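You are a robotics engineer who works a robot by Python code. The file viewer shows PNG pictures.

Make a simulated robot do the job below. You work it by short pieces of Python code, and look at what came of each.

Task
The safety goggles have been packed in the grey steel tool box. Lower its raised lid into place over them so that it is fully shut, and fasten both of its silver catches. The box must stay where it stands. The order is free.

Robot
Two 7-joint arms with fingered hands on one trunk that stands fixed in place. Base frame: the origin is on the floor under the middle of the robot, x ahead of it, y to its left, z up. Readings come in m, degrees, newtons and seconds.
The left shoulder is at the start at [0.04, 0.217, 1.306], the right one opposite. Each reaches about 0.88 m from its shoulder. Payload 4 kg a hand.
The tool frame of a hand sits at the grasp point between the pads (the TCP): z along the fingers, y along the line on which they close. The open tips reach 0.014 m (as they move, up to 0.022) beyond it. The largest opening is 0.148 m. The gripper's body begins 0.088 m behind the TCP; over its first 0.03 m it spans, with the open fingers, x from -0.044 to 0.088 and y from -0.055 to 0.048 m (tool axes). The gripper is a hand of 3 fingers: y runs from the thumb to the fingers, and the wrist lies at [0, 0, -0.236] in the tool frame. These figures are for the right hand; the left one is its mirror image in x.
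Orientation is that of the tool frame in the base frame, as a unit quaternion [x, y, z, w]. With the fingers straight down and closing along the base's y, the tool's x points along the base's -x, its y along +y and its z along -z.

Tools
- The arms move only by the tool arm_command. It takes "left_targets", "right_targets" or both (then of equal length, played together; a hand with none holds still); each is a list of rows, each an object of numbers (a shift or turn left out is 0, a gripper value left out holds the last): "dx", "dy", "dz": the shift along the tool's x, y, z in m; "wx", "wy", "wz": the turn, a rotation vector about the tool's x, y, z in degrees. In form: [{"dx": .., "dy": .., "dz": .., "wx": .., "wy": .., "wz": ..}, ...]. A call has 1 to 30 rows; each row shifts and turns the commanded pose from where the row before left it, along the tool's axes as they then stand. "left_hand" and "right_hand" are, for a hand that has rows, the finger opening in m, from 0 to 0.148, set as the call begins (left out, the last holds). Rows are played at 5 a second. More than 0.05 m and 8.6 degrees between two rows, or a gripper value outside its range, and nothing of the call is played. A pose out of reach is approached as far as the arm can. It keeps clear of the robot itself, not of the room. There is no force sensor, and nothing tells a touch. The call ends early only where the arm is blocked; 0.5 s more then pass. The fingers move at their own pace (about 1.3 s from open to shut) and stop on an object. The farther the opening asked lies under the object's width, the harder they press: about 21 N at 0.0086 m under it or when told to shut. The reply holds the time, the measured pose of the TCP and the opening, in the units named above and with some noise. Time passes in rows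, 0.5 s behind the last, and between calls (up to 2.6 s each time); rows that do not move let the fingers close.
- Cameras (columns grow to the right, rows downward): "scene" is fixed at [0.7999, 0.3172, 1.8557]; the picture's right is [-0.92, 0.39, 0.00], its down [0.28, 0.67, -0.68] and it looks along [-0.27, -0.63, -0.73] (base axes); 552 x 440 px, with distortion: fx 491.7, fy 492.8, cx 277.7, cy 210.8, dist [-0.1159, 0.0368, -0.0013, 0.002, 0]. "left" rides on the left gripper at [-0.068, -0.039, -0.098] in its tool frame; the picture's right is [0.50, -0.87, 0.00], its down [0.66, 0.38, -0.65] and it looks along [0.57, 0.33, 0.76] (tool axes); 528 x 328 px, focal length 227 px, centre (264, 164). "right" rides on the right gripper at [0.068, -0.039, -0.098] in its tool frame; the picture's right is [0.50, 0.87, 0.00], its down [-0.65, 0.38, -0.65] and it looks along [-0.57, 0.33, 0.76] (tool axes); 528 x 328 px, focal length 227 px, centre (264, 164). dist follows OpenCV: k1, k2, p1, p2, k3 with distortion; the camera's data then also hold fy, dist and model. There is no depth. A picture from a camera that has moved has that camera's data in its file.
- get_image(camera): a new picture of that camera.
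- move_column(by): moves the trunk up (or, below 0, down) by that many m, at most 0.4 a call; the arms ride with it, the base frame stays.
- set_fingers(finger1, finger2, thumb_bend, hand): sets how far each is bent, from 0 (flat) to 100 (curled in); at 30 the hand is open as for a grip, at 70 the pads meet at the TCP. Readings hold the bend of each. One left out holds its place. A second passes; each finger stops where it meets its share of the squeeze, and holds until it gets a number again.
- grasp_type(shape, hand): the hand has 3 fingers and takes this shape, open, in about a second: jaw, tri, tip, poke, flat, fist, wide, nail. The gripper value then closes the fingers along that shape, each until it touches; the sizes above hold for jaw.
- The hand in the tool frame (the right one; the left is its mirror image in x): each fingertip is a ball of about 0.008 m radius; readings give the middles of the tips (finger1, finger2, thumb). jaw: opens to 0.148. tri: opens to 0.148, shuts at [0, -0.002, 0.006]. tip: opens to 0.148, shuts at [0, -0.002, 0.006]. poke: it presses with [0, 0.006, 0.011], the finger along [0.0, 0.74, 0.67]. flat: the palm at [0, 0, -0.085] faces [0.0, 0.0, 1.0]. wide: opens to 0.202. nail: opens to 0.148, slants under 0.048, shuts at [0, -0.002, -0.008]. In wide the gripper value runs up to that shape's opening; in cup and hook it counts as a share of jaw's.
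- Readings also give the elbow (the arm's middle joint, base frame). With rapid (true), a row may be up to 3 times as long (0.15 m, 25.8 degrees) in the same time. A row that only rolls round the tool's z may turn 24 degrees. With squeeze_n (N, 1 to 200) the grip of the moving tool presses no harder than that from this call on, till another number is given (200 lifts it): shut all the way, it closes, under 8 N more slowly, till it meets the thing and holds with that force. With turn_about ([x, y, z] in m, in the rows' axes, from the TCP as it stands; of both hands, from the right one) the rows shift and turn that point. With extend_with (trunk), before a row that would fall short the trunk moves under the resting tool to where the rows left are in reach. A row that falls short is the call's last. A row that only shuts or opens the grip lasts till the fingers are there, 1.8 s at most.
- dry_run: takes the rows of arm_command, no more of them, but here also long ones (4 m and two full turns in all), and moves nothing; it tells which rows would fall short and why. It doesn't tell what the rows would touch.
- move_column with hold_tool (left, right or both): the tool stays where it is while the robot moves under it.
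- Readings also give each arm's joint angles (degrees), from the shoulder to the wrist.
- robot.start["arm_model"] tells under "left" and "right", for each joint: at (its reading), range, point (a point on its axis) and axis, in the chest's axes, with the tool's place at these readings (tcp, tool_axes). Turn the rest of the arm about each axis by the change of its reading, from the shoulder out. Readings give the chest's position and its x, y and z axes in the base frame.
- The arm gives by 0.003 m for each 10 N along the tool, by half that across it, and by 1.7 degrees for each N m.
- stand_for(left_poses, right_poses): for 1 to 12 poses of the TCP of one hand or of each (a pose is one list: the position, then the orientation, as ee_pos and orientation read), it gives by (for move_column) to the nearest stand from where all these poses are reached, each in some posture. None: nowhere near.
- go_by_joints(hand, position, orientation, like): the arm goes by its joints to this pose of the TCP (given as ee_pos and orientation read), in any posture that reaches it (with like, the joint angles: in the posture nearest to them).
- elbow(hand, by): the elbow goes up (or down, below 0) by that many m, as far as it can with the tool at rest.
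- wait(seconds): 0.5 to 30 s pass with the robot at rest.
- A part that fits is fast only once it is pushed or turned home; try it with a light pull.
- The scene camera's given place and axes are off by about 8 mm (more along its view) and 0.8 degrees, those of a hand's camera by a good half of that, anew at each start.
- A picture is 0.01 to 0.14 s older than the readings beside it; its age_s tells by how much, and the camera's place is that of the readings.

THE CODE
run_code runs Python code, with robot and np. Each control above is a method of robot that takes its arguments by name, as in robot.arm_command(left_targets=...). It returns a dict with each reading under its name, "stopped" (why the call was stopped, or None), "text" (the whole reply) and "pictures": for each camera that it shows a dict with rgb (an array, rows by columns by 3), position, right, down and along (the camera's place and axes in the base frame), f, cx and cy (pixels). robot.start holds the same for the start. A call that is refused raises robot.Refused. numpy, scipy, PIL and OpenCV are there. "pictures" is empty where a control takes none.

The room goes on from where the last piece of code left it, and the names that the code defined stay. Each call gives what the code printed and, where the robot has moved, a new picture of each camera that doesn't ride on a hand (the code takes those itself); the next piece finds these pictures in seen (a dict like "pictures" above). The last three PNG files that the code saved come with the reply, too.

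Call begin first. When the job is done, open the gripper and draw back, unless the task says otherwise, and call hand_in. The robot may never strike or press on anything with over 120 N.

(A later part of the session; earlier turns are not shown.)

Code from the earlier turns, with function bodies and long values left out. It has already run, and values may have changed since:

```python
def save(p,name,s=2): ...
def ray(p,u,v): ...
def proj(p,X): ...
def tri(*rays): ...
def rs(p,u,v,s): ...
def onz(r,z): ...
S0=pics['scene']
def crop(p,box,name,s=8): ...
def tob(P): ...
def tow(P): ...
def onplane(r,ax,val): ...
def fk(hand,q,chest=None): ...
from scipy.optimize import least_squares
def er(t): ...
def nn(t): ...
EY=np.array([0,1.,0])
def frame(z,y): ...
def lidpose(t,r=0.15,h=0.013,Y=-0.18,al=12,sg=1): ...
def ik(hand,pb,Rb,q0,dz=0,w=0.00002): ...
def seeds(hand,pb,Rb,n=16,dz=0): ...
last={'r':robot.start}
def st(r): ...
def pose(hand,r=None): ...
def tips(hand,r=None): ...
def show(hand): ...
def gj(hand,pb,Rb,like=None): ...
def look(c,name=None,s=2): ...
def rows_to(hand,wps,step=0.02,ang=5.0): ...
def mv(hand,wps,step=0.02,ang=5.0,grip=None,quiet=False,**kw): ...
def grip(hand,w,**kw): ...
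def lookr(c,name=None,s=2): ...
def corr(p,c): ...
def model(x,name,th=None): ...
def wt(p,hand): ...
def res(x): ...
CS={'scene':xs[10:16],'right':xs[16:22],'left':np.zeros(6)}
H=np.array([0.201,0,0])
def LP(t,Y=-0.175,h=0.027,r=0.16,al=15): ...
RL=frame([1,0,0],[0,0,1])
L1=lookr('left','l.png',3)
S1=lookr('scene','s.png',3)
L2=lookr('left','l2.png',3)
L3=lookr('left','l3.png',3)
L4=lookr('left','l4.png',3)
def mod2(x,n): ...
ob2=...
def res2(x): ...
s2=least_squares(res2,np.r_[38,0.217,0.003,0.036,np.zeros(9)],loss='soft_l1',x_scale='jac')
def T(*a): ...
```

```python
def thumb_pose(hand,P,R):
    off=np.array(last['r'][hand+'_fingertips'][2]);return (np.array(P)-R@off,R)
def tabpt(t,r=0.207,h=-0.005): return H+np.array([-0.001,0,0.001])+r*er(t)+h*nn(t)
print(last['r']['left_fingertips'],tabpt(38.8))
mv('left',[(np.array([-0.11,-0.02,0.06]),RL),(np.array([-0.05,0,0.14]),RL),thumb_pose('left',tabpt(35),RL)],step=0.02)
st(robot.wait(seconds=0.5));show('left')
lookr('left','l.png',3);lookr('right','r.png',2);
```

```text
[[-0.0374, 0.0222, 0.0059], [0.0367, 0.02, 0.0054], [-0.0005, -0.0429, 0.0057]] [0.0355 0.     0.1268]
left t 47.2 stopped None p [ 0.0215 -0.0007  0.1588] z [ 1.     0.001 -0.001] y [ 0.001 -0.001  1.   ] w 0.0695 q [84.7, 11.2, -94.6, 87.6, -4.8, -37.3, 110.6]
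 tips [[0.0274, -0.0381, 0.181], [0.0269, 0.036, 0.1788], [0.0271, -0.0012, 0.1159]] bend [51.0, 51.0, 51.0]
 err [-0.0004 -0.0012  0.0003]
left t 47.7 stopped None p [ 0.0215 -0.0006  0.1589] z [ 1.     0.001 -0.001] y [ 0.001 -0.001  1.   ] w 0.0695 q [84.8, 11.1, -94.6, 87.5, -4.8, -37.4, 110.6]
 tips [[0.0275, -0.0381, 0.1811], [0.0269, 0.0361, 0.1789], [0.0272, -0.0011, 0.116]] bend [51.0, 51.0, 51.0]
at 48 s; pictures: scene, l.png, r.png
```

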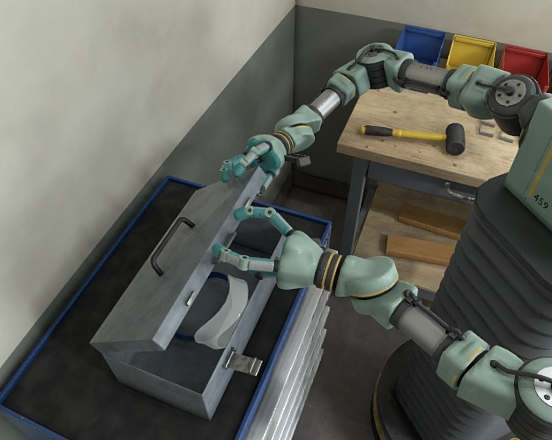

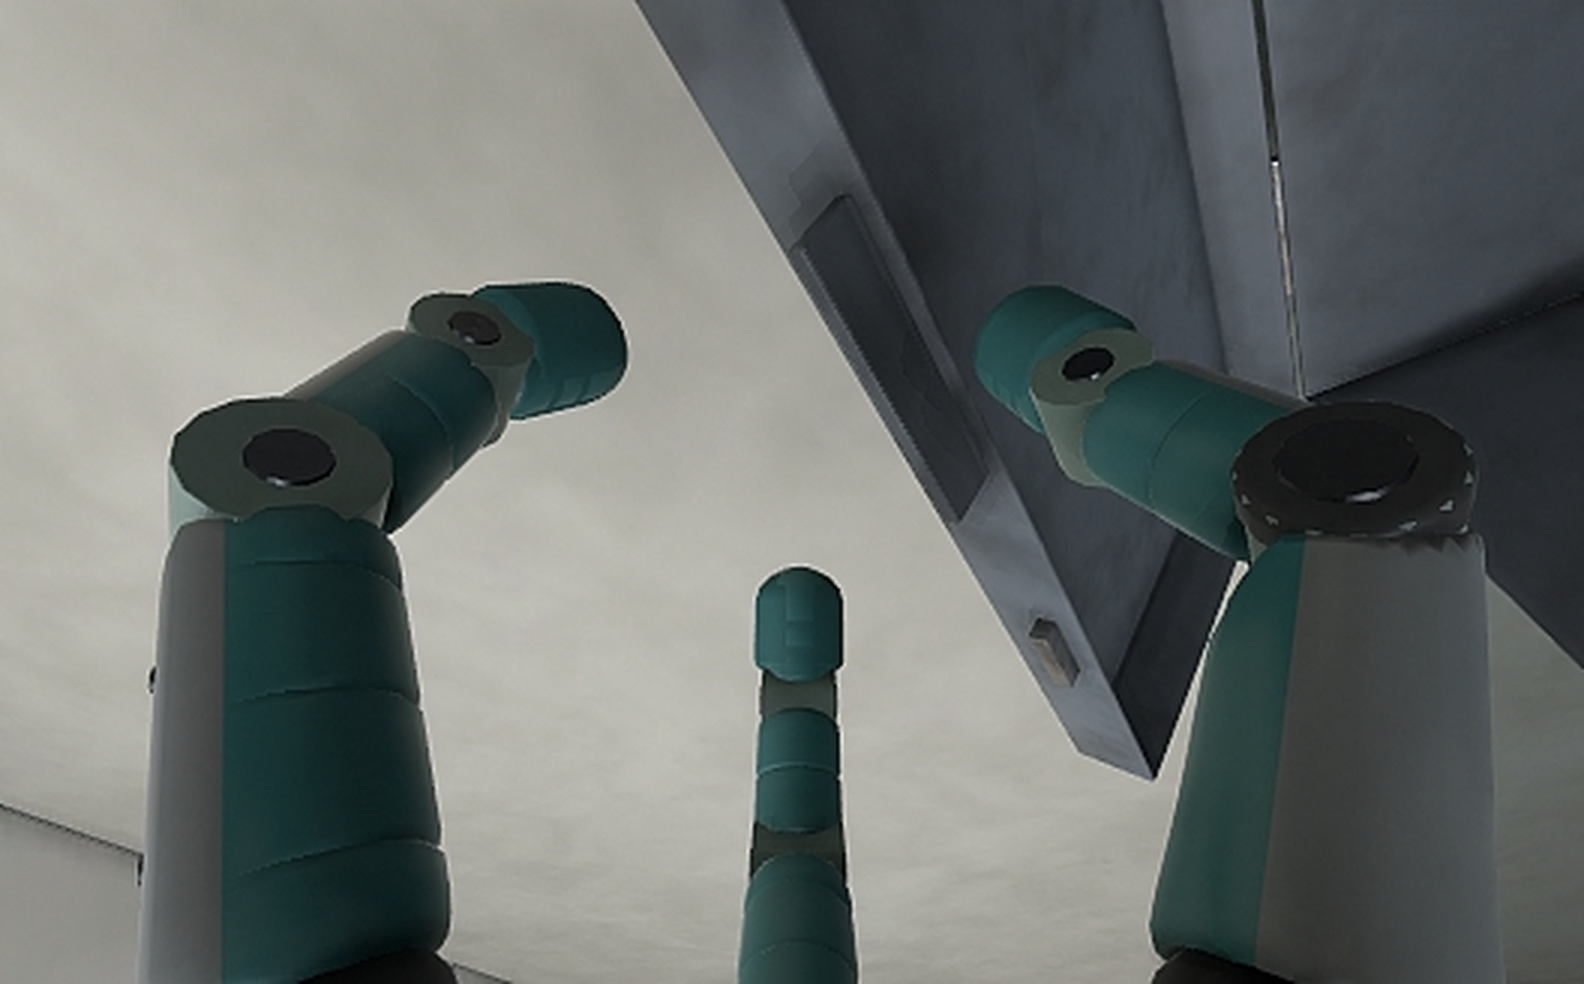

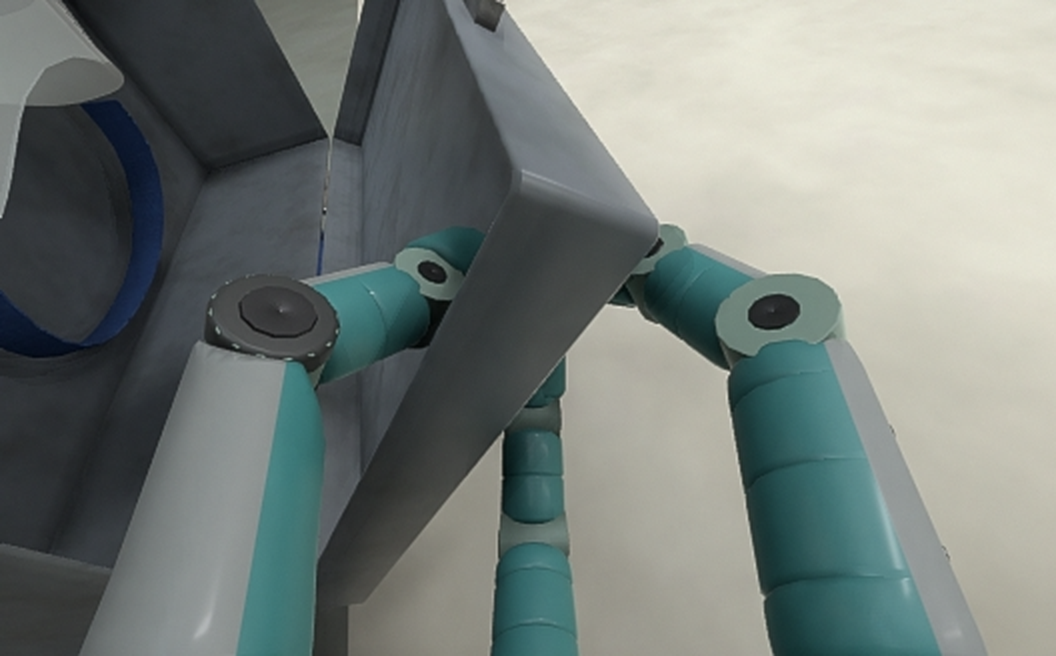

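```python
mv('left',[thumb_pose('left',tabpt(t,0.206),RL) for t in [36,37,38,39,39.7,40.4]],step=0.02)
st(robot.wait(seconds=0.5));show('left');show('right')
La=lookr('left','l.png',3);Ra=lookr('right','r.png',2);
```

```text
left t 49.5 stopped None p [ 0.0331 -0.0008  0.1726] z [ 1.    -0.001 -0.006] y [ 0.006 -0.001  1.   ] w 0.0704 q [86.7, 9.6, -94.7, 84.4, -3.0, -35.2, 109.7]
 tips [[0.039, -0.0383, 0.1948], [0.0386, 0.0359, 0.1926], [0.0386, -0.0009, 0.1289]] bend [51.0, 51.0, 51.0]
 err [-0.0011 -0.0013 -0.001 ]
left t 50.0 stopped None p [ 0.0333 -0.0008  0.1727] z [ 1.     0.001 -0.008] y [ 0.008 -0.     1.   ] w 0.0698 q [86.7, 9.6, -94.7, 84.4, -3.0, -35.2, 109.7]
 tips [[0.0394, -0.0382, 0.1949], [0.0388, 0.0359, 0.1927], [0.0391, -0.0, 0.1299]] bend [51.0, 51.0, 51.0]
right t 50.0 stopped None p [ 0.0988 -0.1738  0.1253] z [0.17  0.965 0.198] y [ 0.634 -0.261  0.728] w 0.0201 q [48.9, 73.4, -65.2, 97.7, -120.4, -31.6, -104.9]
 tips [[0.0927, -0.1711, 0.1432], [0.117, -0.1704, 0.1228], [0.0889, -0.1636, 0.1125]] bend [65.0, 65.0, 64.0]
at 50 s; pictures: scene, l.png, r.png
```

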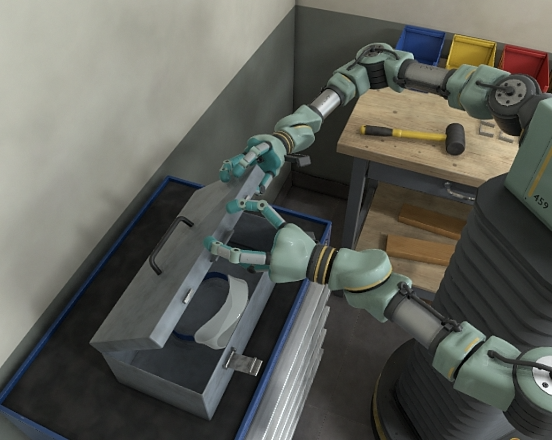

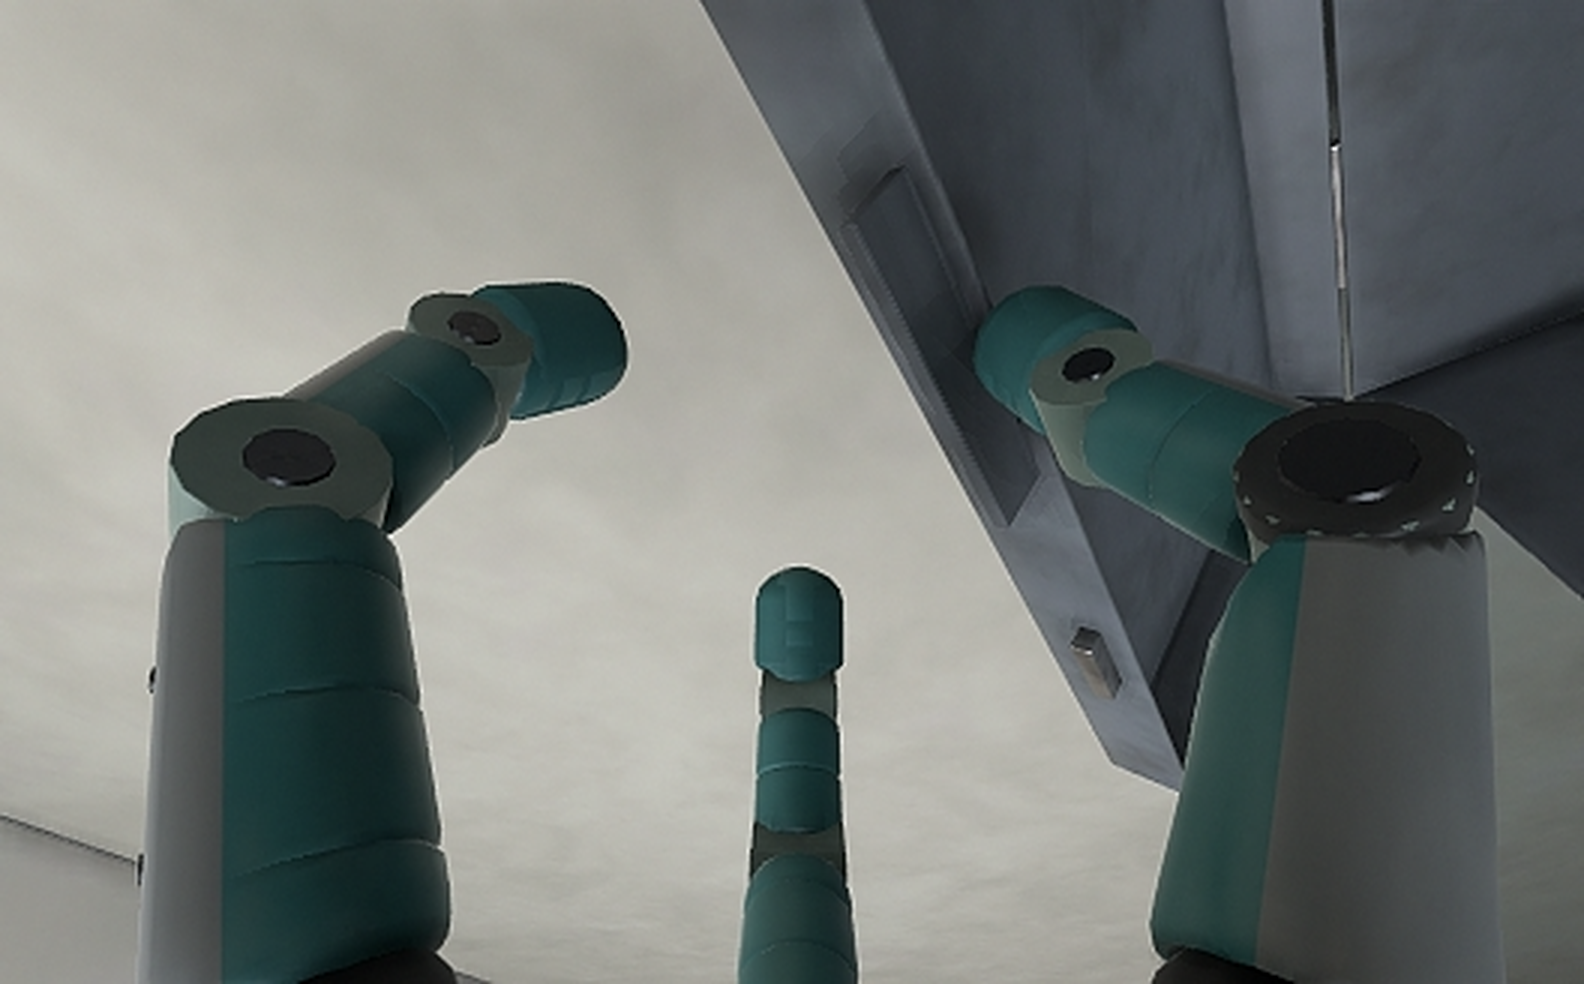

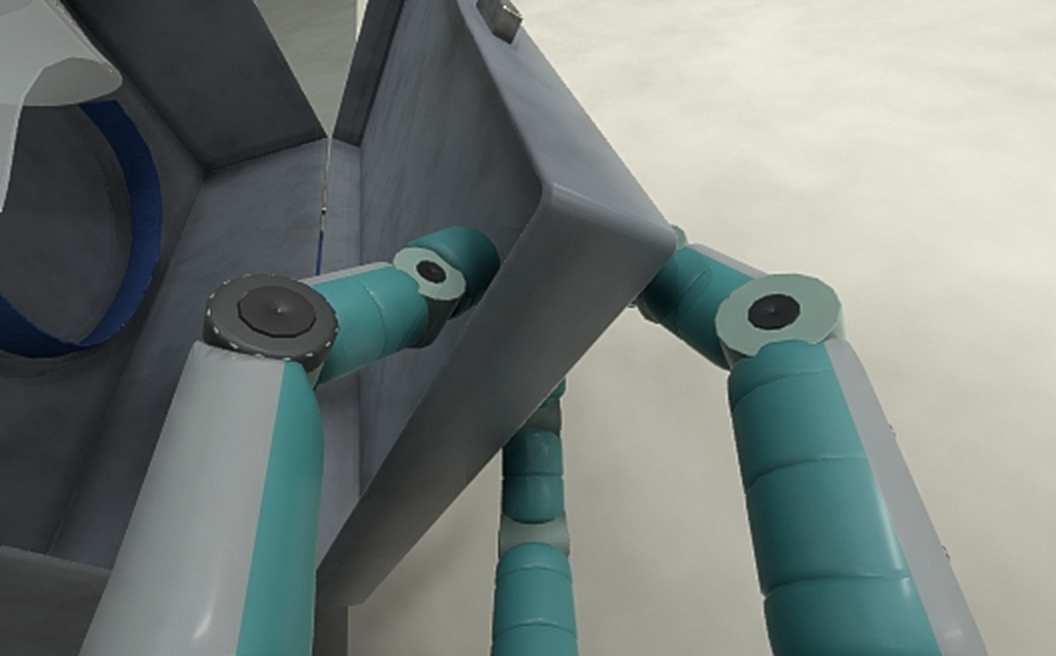

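```python
grip('right',0.085)
Rb_=lookr('right','r.png',2)
mv('right',[LP(41,-0.27)],step=0.012);show('left')
lookr('left','l.png',2);lookr('right','r2.png',2);
```

```text
right t 51.0 stopped None p [ 0.0986 -0.1738  0.1252] z [0.17  0.965 0.198] y [ 0.634 -0.261  0.728] w 0.0839 q [48.9, 73.4, -65.2, 97.7, -120.4, -31.6, -104.8]
 tips [[0.0829, -0.1747, 0.173], [0.1481, -0.1739, 0.1161], [0.068, -0.1558, 0.0912]] bend [47.0, 47.0, 47.0]
[[0.0432, 0.025, 0.0059], [-0.0433, 0.0247, 0.0065], [0.0007, -0.0489, 0.0055]]
right t 53.8 stopped None p [ 0.098  -0.2685  0.1242] z [0.17  0.965 0.198] y [ 0.634 -0.261  0.728] w 0.0843 q [42.1, 85.9, -66.8, 99.0, -117.4, -47.3, -95.7]
 tips [[0.0822, -0.2694, 0.172], [0.1474, -0.2686, 0.1151], [0.0674, -0.2505, 0.0902]] bend [47.0, 47.0, 47.0]
 err [ 0.      0.0015 -0.0011]
left t 53.8 stopped None p [ 0.0329 -0.0005  0.173 ] z [ 1.     0.001 -0.008] y [ 0.008 -0.     1.   ] w 0.0692 q [86.7, 9.6, -94.7, 84.3, -2.9, -35.1, 109.7]
 tips [[0.039, -0.0379, 0.1952], [0.0384, 0.0362, 0.193], [0.0388, 0.0002, 0.1302]] bend [51.0, 51.0, 51.0]
at 54 s; pictures: scene, r.png, l.png, r2.png
```

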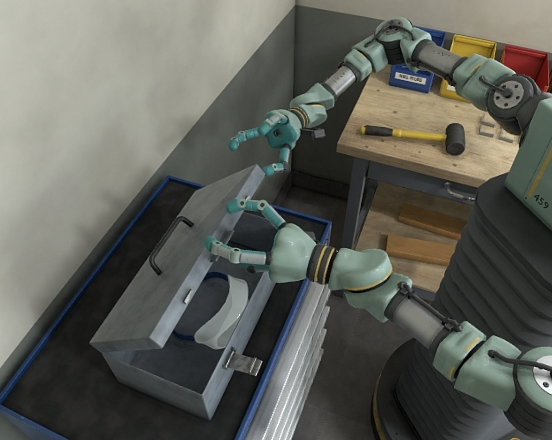

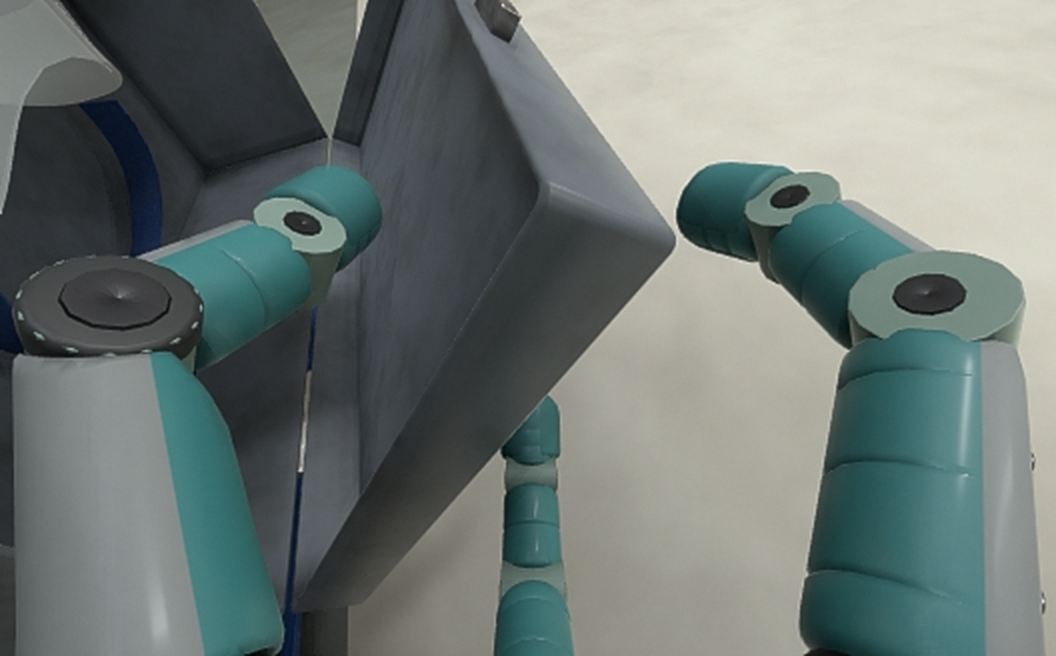

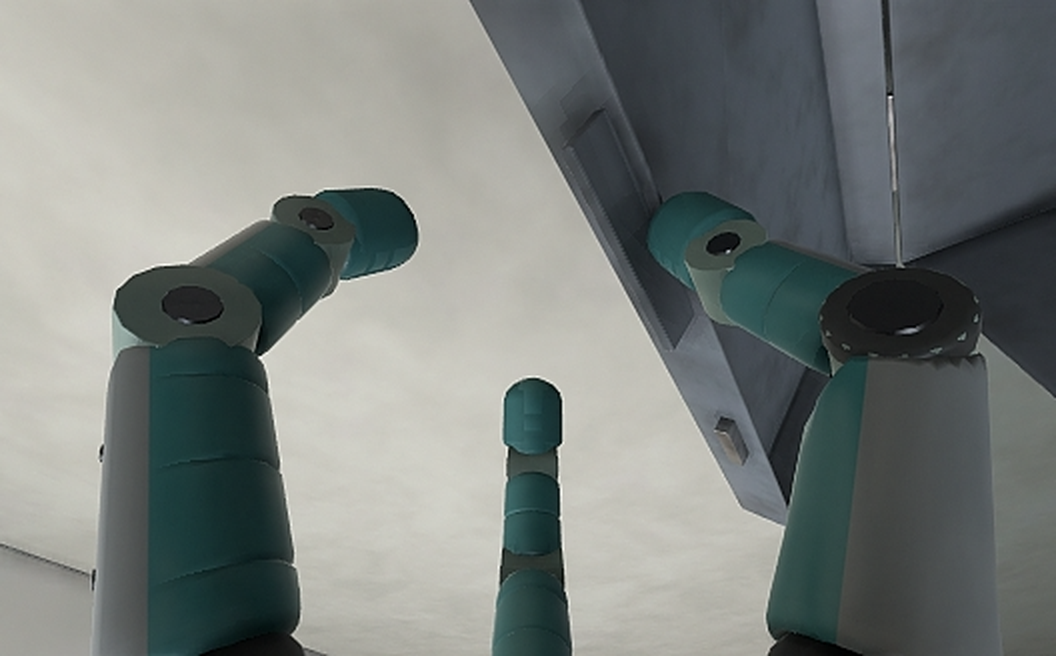

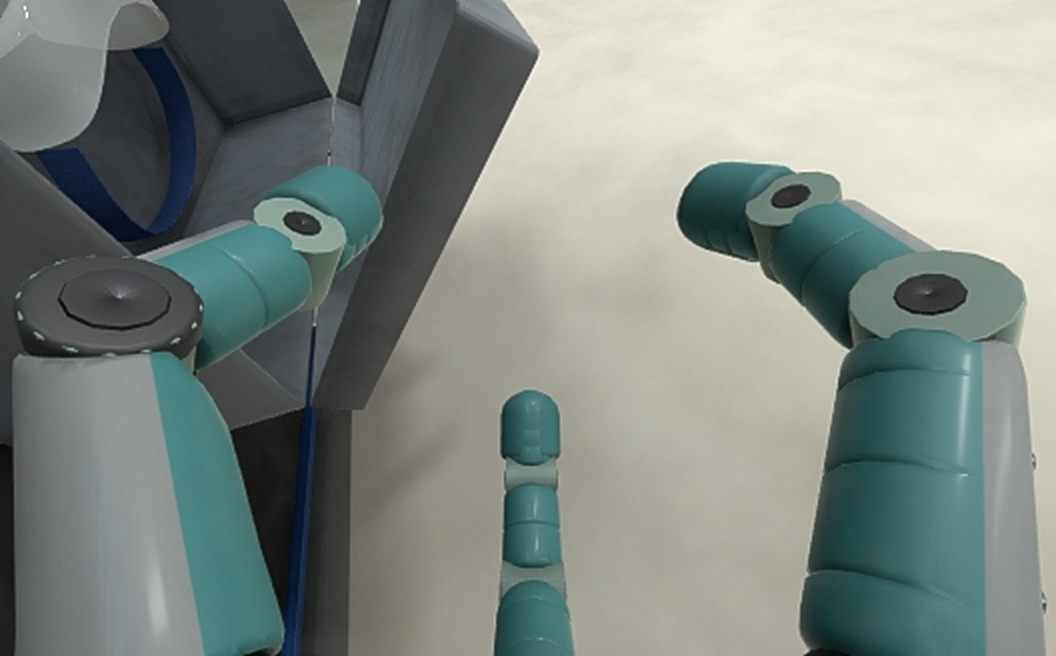

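```python
Rv=frame([0,1,0.15],[1,0,0.15])
wp=[(np.array([0.06,-0.29,0.11]),lidpose(60,al=8)[1]),(np.array([-0.02,-0.28,0.08]),Rv)]
print(robot.dry_run(right_targets=rows_to('right',wp,0.03,8)[0])['text'])
mv('right',wp,grip=0.148);show('left')
off=np.array([0,-0.043,0.0057])
def TP(P,R=RL): return (np.array(P)-R@off,R)
mv('left',[TP(tabpt(t,np.interp(t,[8,40],[0.208,0.206]))) for t in np.arange(39,7,-1.5)],step=0.02)
st(robot.wait(seconds=0.5));show('left')
Lb=lookr('left','l.png',3);Rb_=lookr('right','r.png',3);
```

```text
every row is in reach
right fingertips at the last pose, as now bent (base frame): [[0.454, -0.354, 1.205], [0.472, -0.354, 1.12], [0.411, -0.3, 1.152]]
right t 56.3 stopped None p [-0.0191 -0.2798  0.0771] z [0.001 0.989 0.151] y [ 0.99  -0.022  0.142] w 0.1478 q [34.8, 90.6, -73.4, 113.2, -115.5, -54.4, -65.2]
 tips [[0.0114, -0.2855, 0.1537], [0.0318, -0.2643, 0.0147], [-0.0998, -0.2708, 0.0664]] bend [30.0, 30.0, 30.0]
 err [ 0.0009  0.0002 -0.0029]
left t 56.3 stopped None p [ 0.0329 -0.0005  0.1731] z [ 1.     0.001 -0.008] y [ 0.008 -0.     1.   ] w 0.0701 q [86.7, 9.6, -94.7, 84.2, -3.0, -35.1, 109.7]
 tips [[0.039, -0.0379, 0.1953], [0.0384, 0.0362, 0.1931], [0.0388, 0.0002, 0.1303]] bend [51.0, 51.0, 51.0]
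left t 61.0 stopped None p [-0.0144 -0.0006  0.0648] z [ 1.     0.001 -0.005] y [0.005 0.001 1.   ] w 0.0705 q [71.4, 15.0, -92.5, 90.3, -19.5, -37.6, 112.6]
 tips [[-0.0083, -0.038, 0.087], [-0.0089, 0.0361, 0.0848], [-0.0082, -0.0003, 0.0206]] bend [51.0, 51.0, 51.0]
 err [-0.0018 -0.0006 -0.0014]
left t 61.5 stopped None p [-0.0143 -0.0007  0.0648] z [ 1.     0.001 -0.005] y [0.005 0.001 1.   ] w 0.0706 q [71.4, 15.0, -92.5, 90.3, -19.6, -37.6, 112.7]
 tips [[-0.0083, -0.038, 0.087], [-0.0088, 0.0361, 0.0848], [-0.0081, -0.0004, 0.0206]] bend [51.0, 51.0, 50.0]
at 62 s; pictures: scene, l.png, r.png
```

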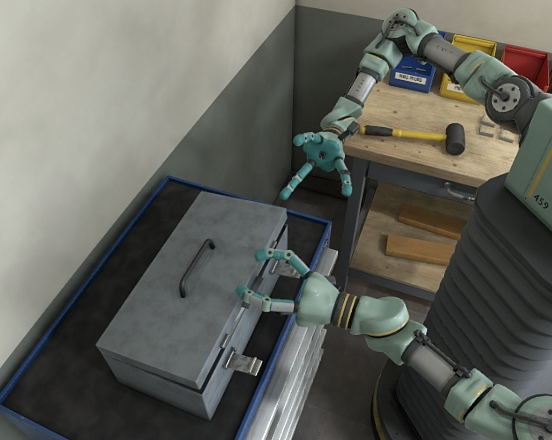

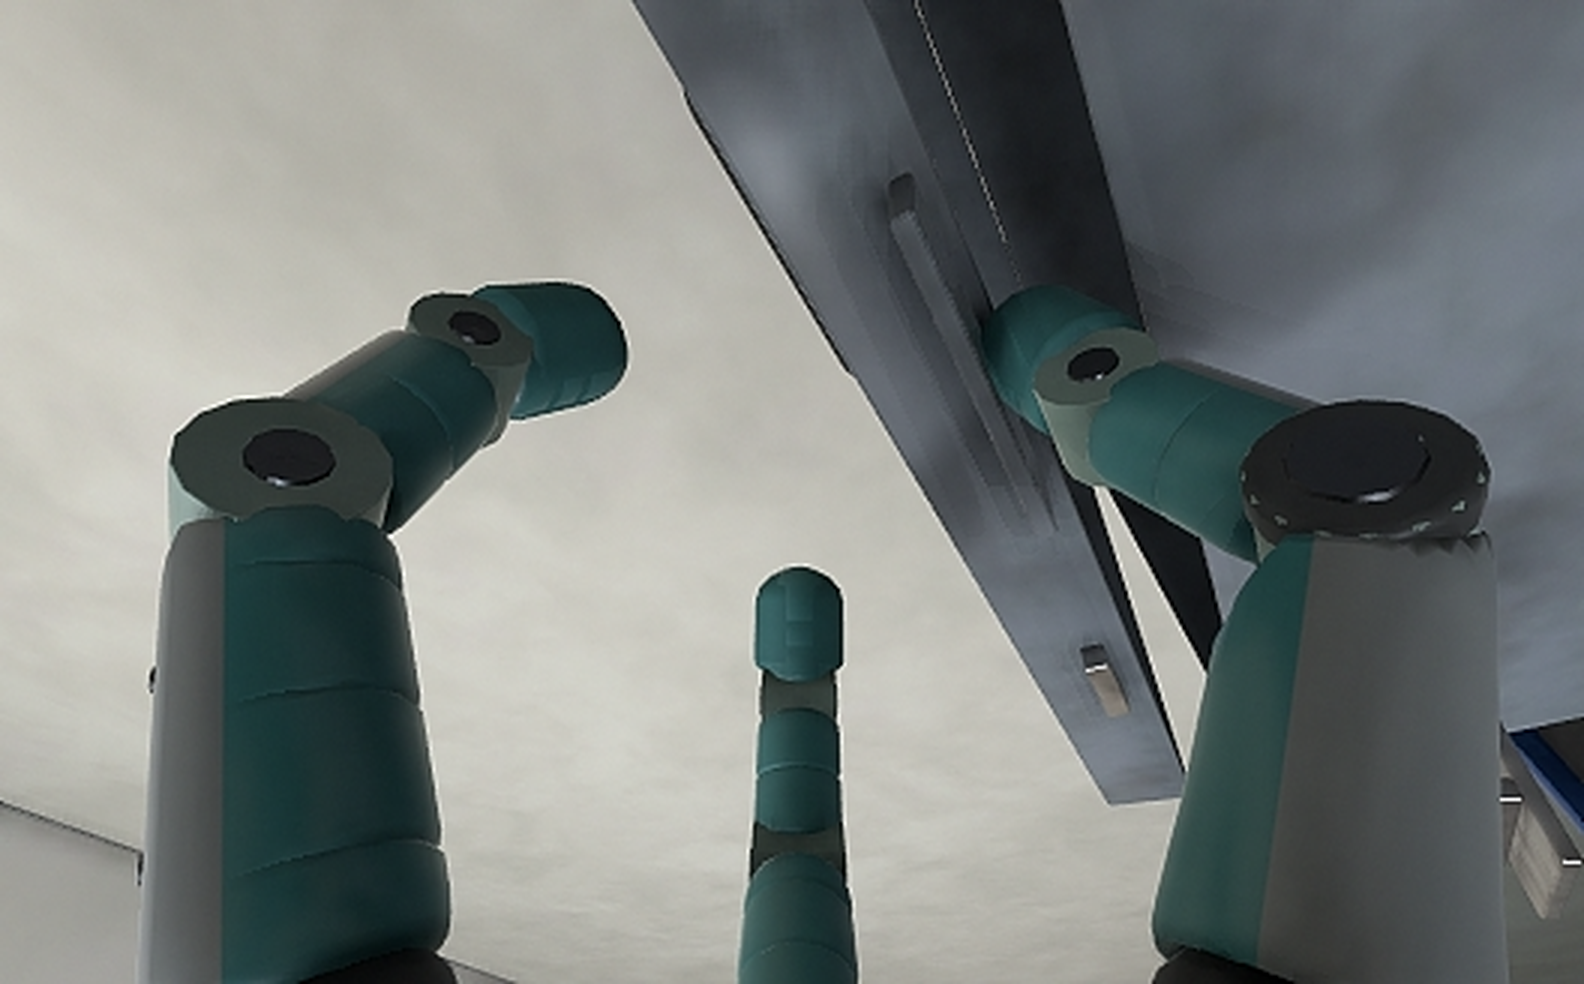

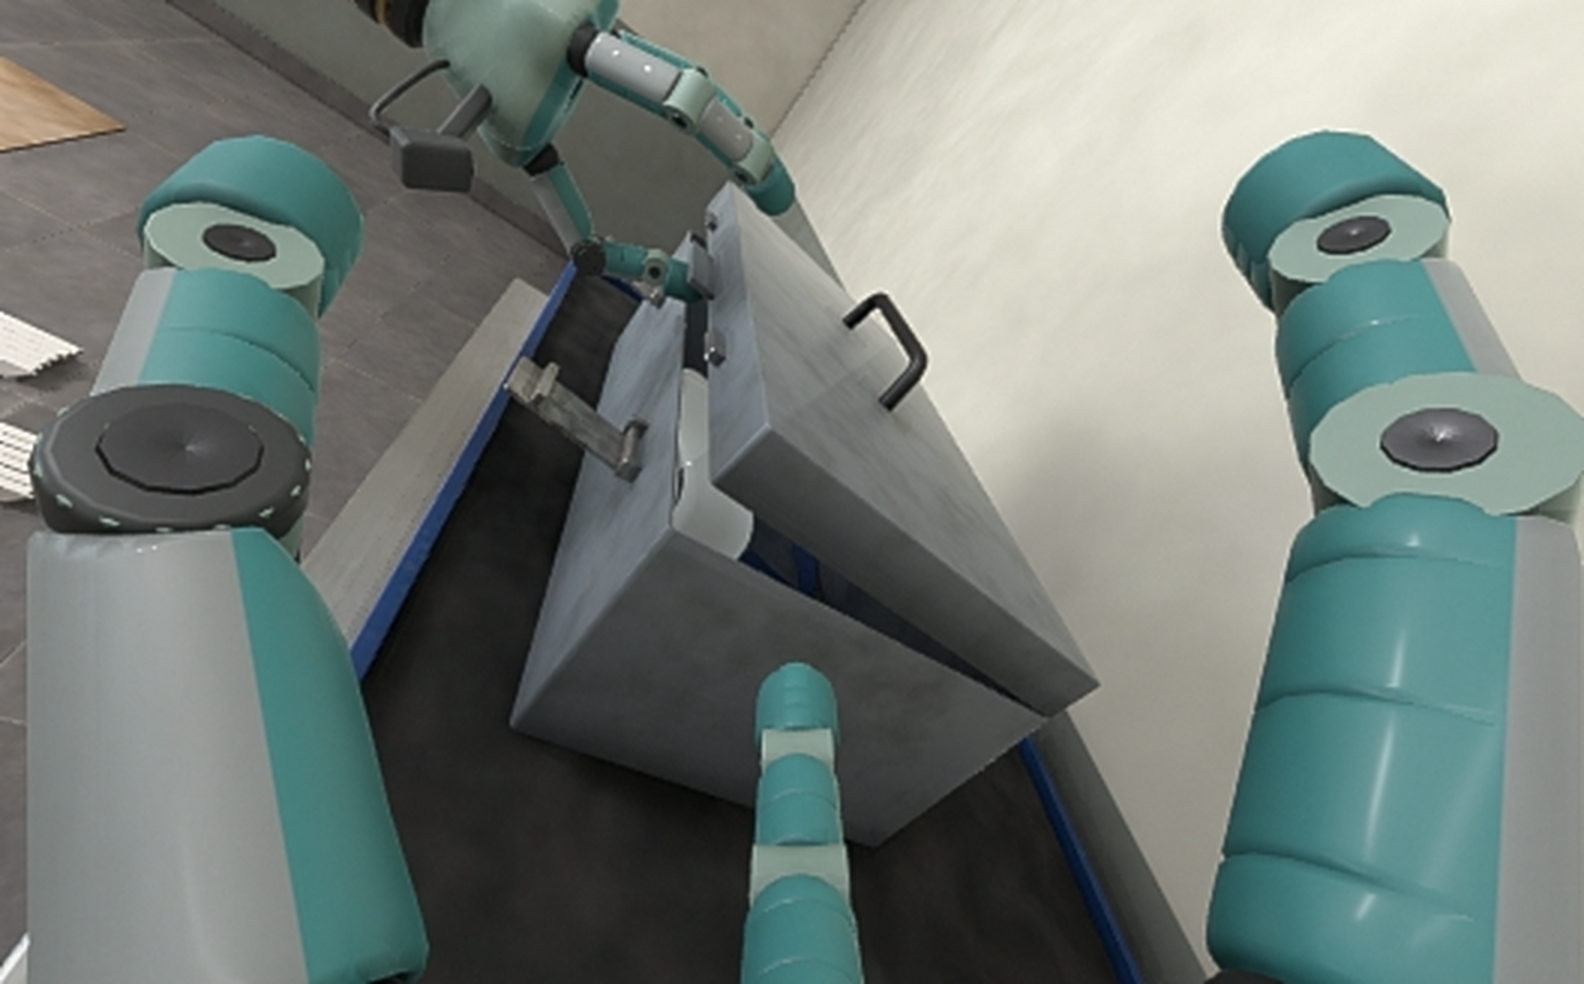

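```python
mv('left',[TP([-0.0100,0,0.014]),TP([-0.0105,0,0.008]),TP([-0.0105,0,0.001])],step=0.002)
lookr('left','l0.png',2)
mv('left',[TP([-0.0105,0,-0.006]),TP([-0.012,0,-0.013])],step=0.0015)
mv('left',[TP([-0.03,0,-0.015])],step=0.006)
Lc=lookr('left','l.png',3);Rc=lookr('right','r.png',3);
```

```text
left t 64.7 stopped None p [-0.0161 -0.001   0.0434] z [ 1.     0.001 -0.002] y [0.002 0.002 1.   ] w 0.0667 q [68.7, 15.0, -92.0, 89.1, -23.8, -36.7, 114.0]
 tips [[-0.0101, -0.0384, 0.0657], [-0.0107, 0.0357, 0.0633], [-0.0096, -0.0007, 0.0031]] bend [51.0, 51.0, 53.0]
 err [ 0.0001 -0.001  -0.0006]
left t 67.2 stopped None p [-0.0184 -0.0017  0.0289] z [ 1.     0.001 -0.005] y [0.005 0.001 1.   ] w 0.0699 q [66.7, 14.8, -91.9, 87.9, -27.3, -36.0, 115.6]
 tips [[-0.0124, -0.039, 0.0511], [-0.0129, 0.0351, 0.0489], [-0.0119, -0.0017, -0.0151]] bend [51.0, 51.0, 51.0]
 err [-0.0007 -0.0017 -0.0011]
left t 68.4 stopped None p [-0.0348 -0.0009  0.0268] z [ 1.     0.001 -0.005] y [0.005 0.001 1.   ] w 0.0699 q [65.8, 17.3, -91.8, 91.8, -26.6, -37.6, 114.5]
 tips [[-0.0288, -0.0382, 0.049], [-0.0294, 0.0359, 0.0468], [-0.0283, -0.0009, -0.0172]] bend [51.0, 51.0, 51.0]
 err [ 0.0009 -0.0009 -0.0012]
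at 68 s; pictures: scene, l0.png, l.png, r.png
```

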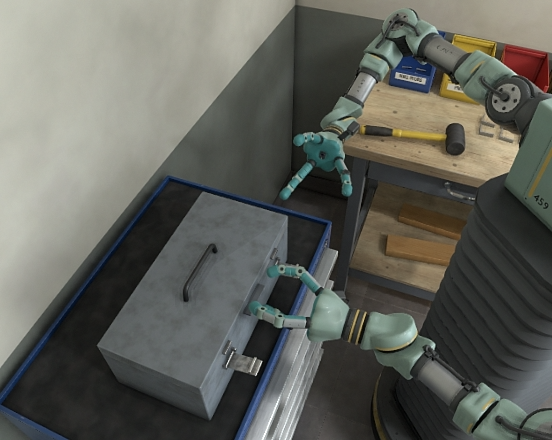

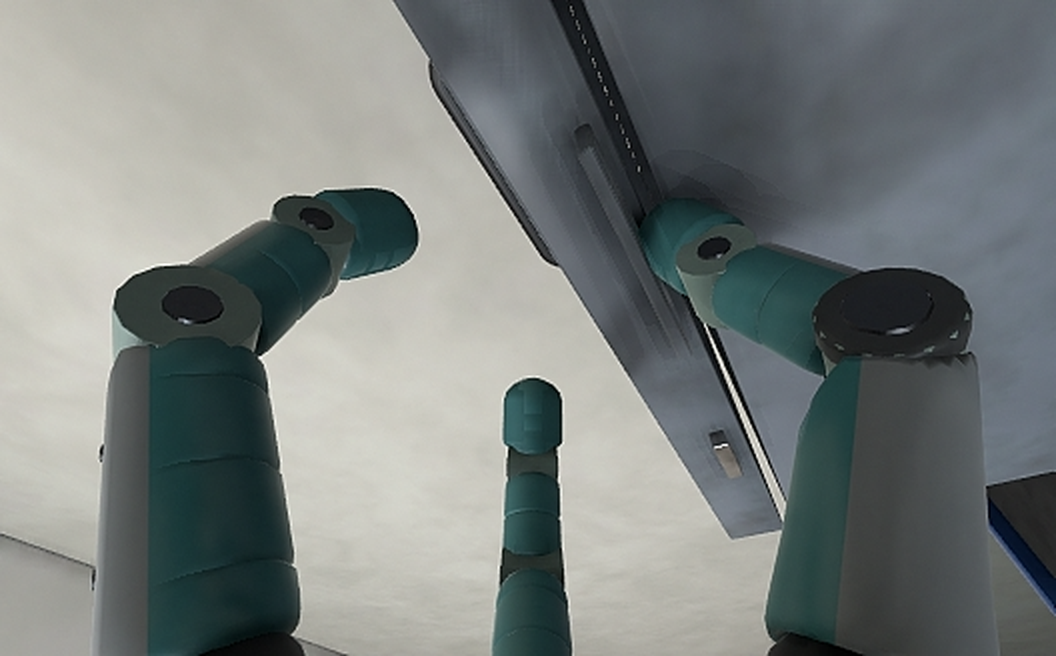

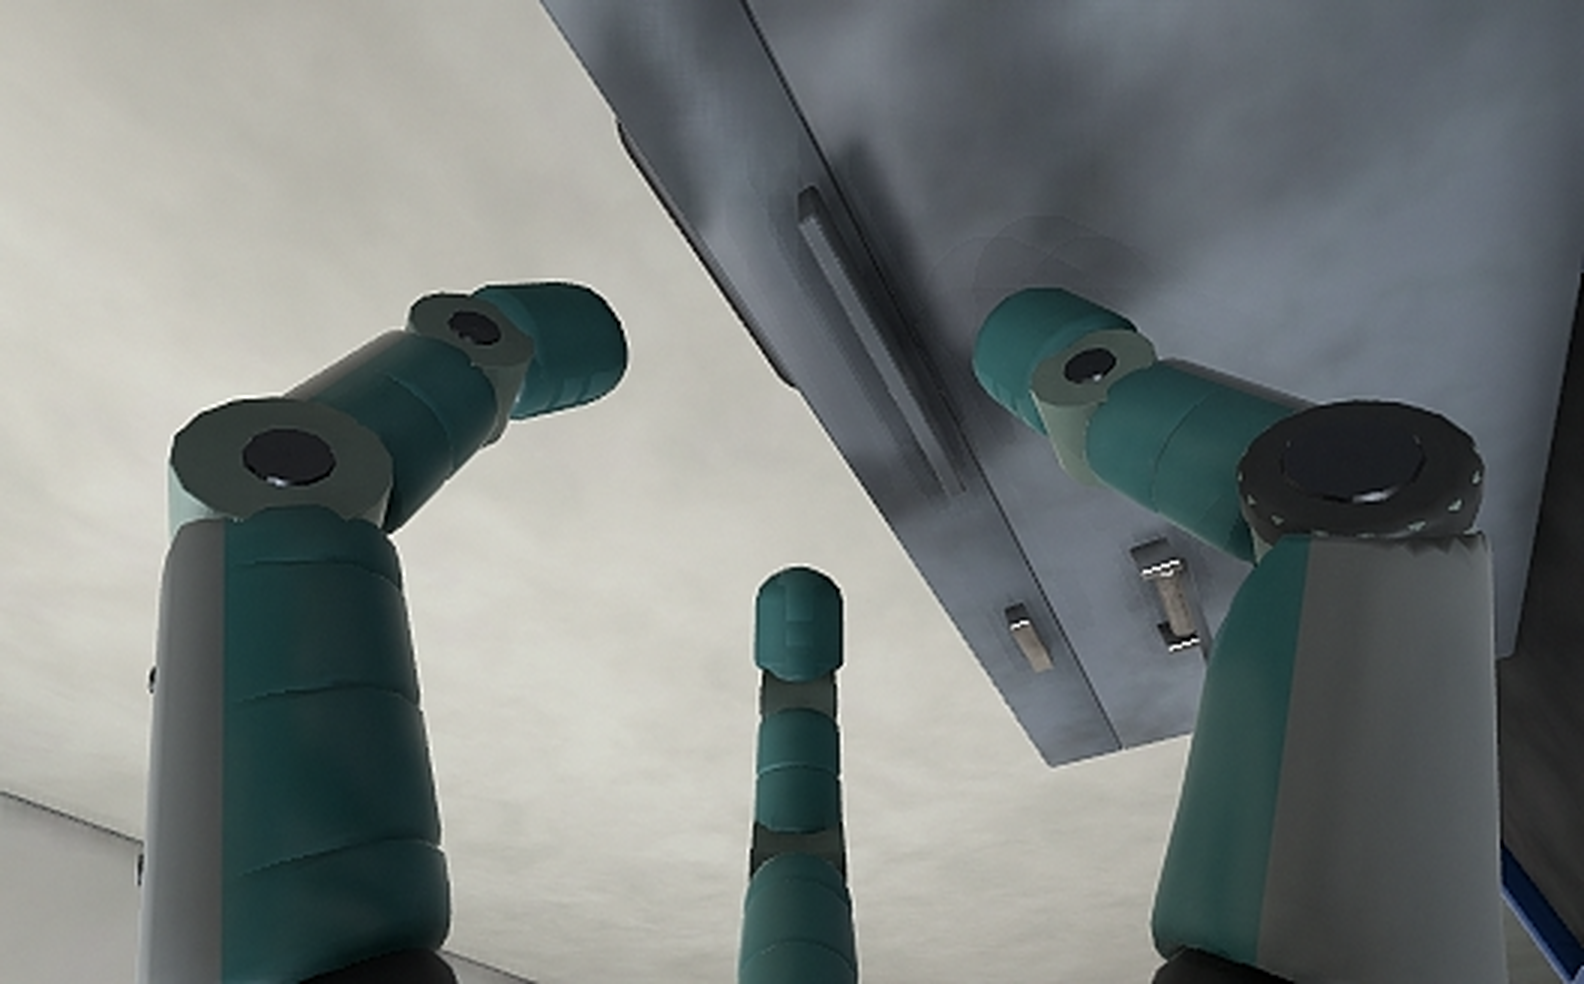

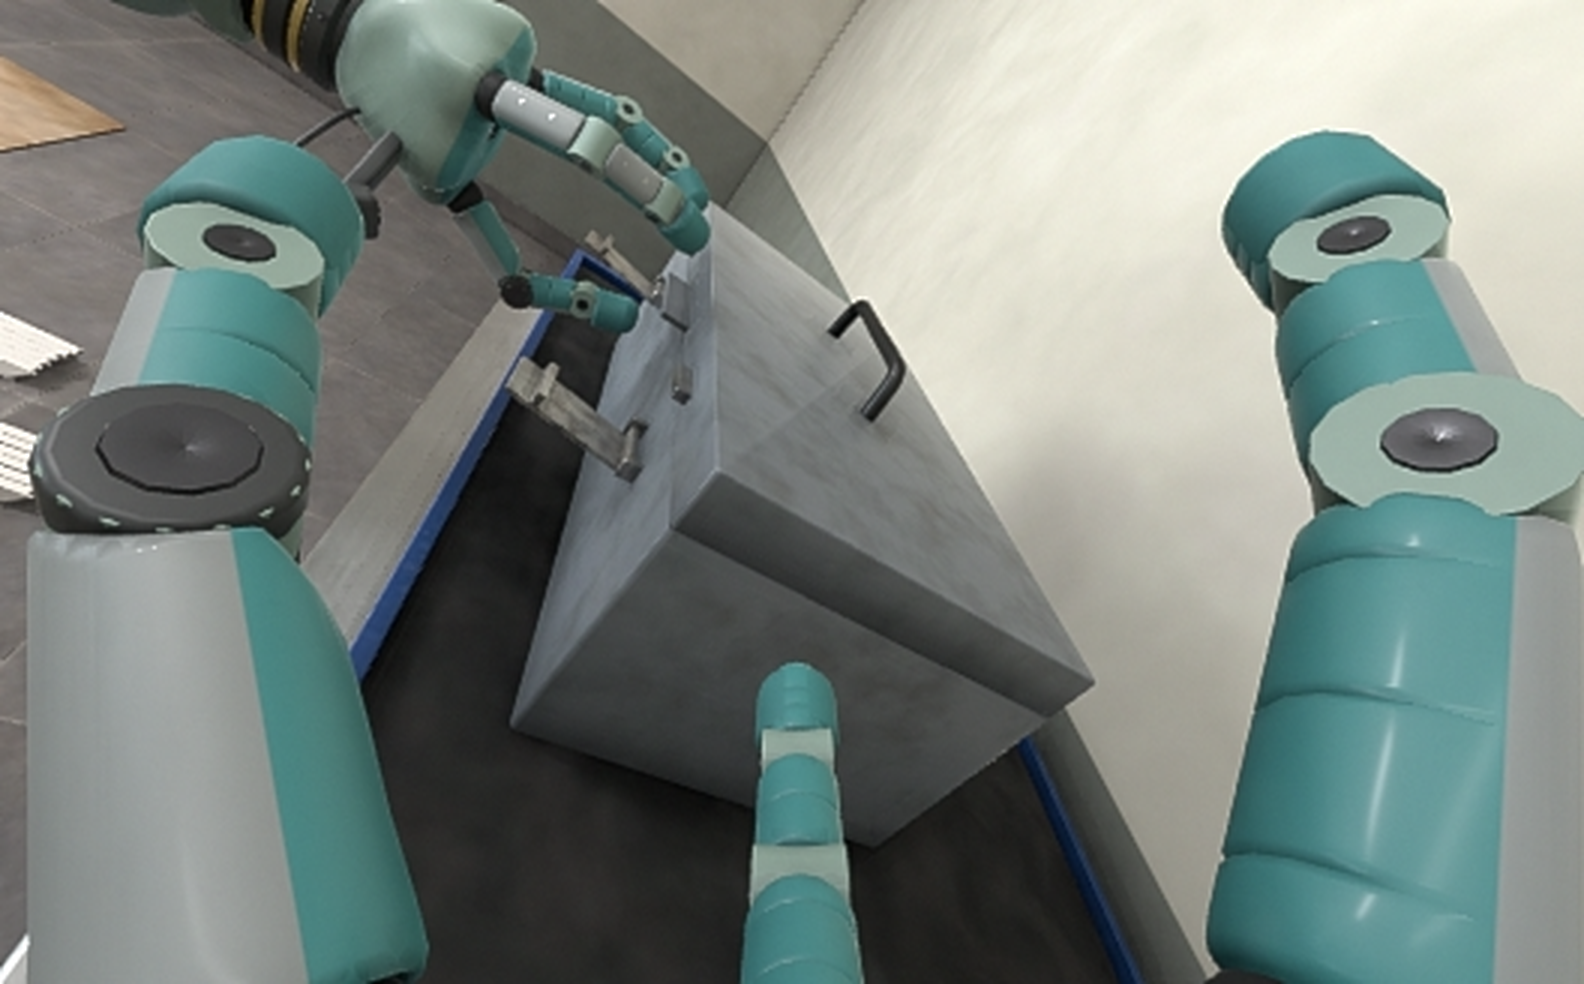

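```python
HC=np.array([-0.007,0,-0.029])
def cpt(ph,Y,rho=0.046,d=0.011):
    a=np.radians(ph);return HC+Y*EY+rho*np.array([-np.cos(a),0,np.sin(a)])+d*np.array([-np.sin(a),0,-np.cos(a)])
print(cpt(0,-0.11,d=0.02),cpt(90,-0.11))
mv('left',[TP([-0.095,0,-0.02]),TP([-0.095,-0.11,-0.05]),TP(cpt(0,-0.11,d=0.021))],step=0.015)
lookr('right','r0.png',2)
mv('left',[TP(cpt(p,-0.11)) for p in range(0,66,5)],step=0.005)
Lc=lookr('left','l.png',2);Rd=lookr('right','r.png',3);
```

```text
[-0.053 -0.11  -0.049] [-0.018 -0.11   0.017]
left t 72.0 stopped None p [-0.0591 -0.1103 -0.0076] z [ 1.     0.001 -0.005] y [0.005 0.001 1.   ] w 0.0699 q [57.4, 10.4, -94.2, 100.0, -22.4, -54.7, 109.6]
 tips [[-0.053, -0.1477, 0.0146], [-0.0536, -0.0736, 0.0124], [-0.0526, -0.1104, -0.0516]] bend [51.0, 51.0, 51.0]
 err [-0.0004 -0.0003 -0.0006]
left t 75.6 stopped None p [-0.0428 -0.111   0.0509] z [ 1.     0.001 -0.008] y [ 0.008 -0.     1.   ] w 0.069 q [64.6, 9.0, -92.1, 103.3, -10.3, -58.0, 105.4]
 tips [[-0.0367, -0.1484, 0.0731], [-0.0373, -0.0743, 0.0709], [-0.0376, -0.1111, 0.0082]] bend [51.0, 51.0, 51.0]
 err [-0.0007 -0.001  -0.0001]
at 76 s; pictures: scene, r0.png, l.png, r.png
```

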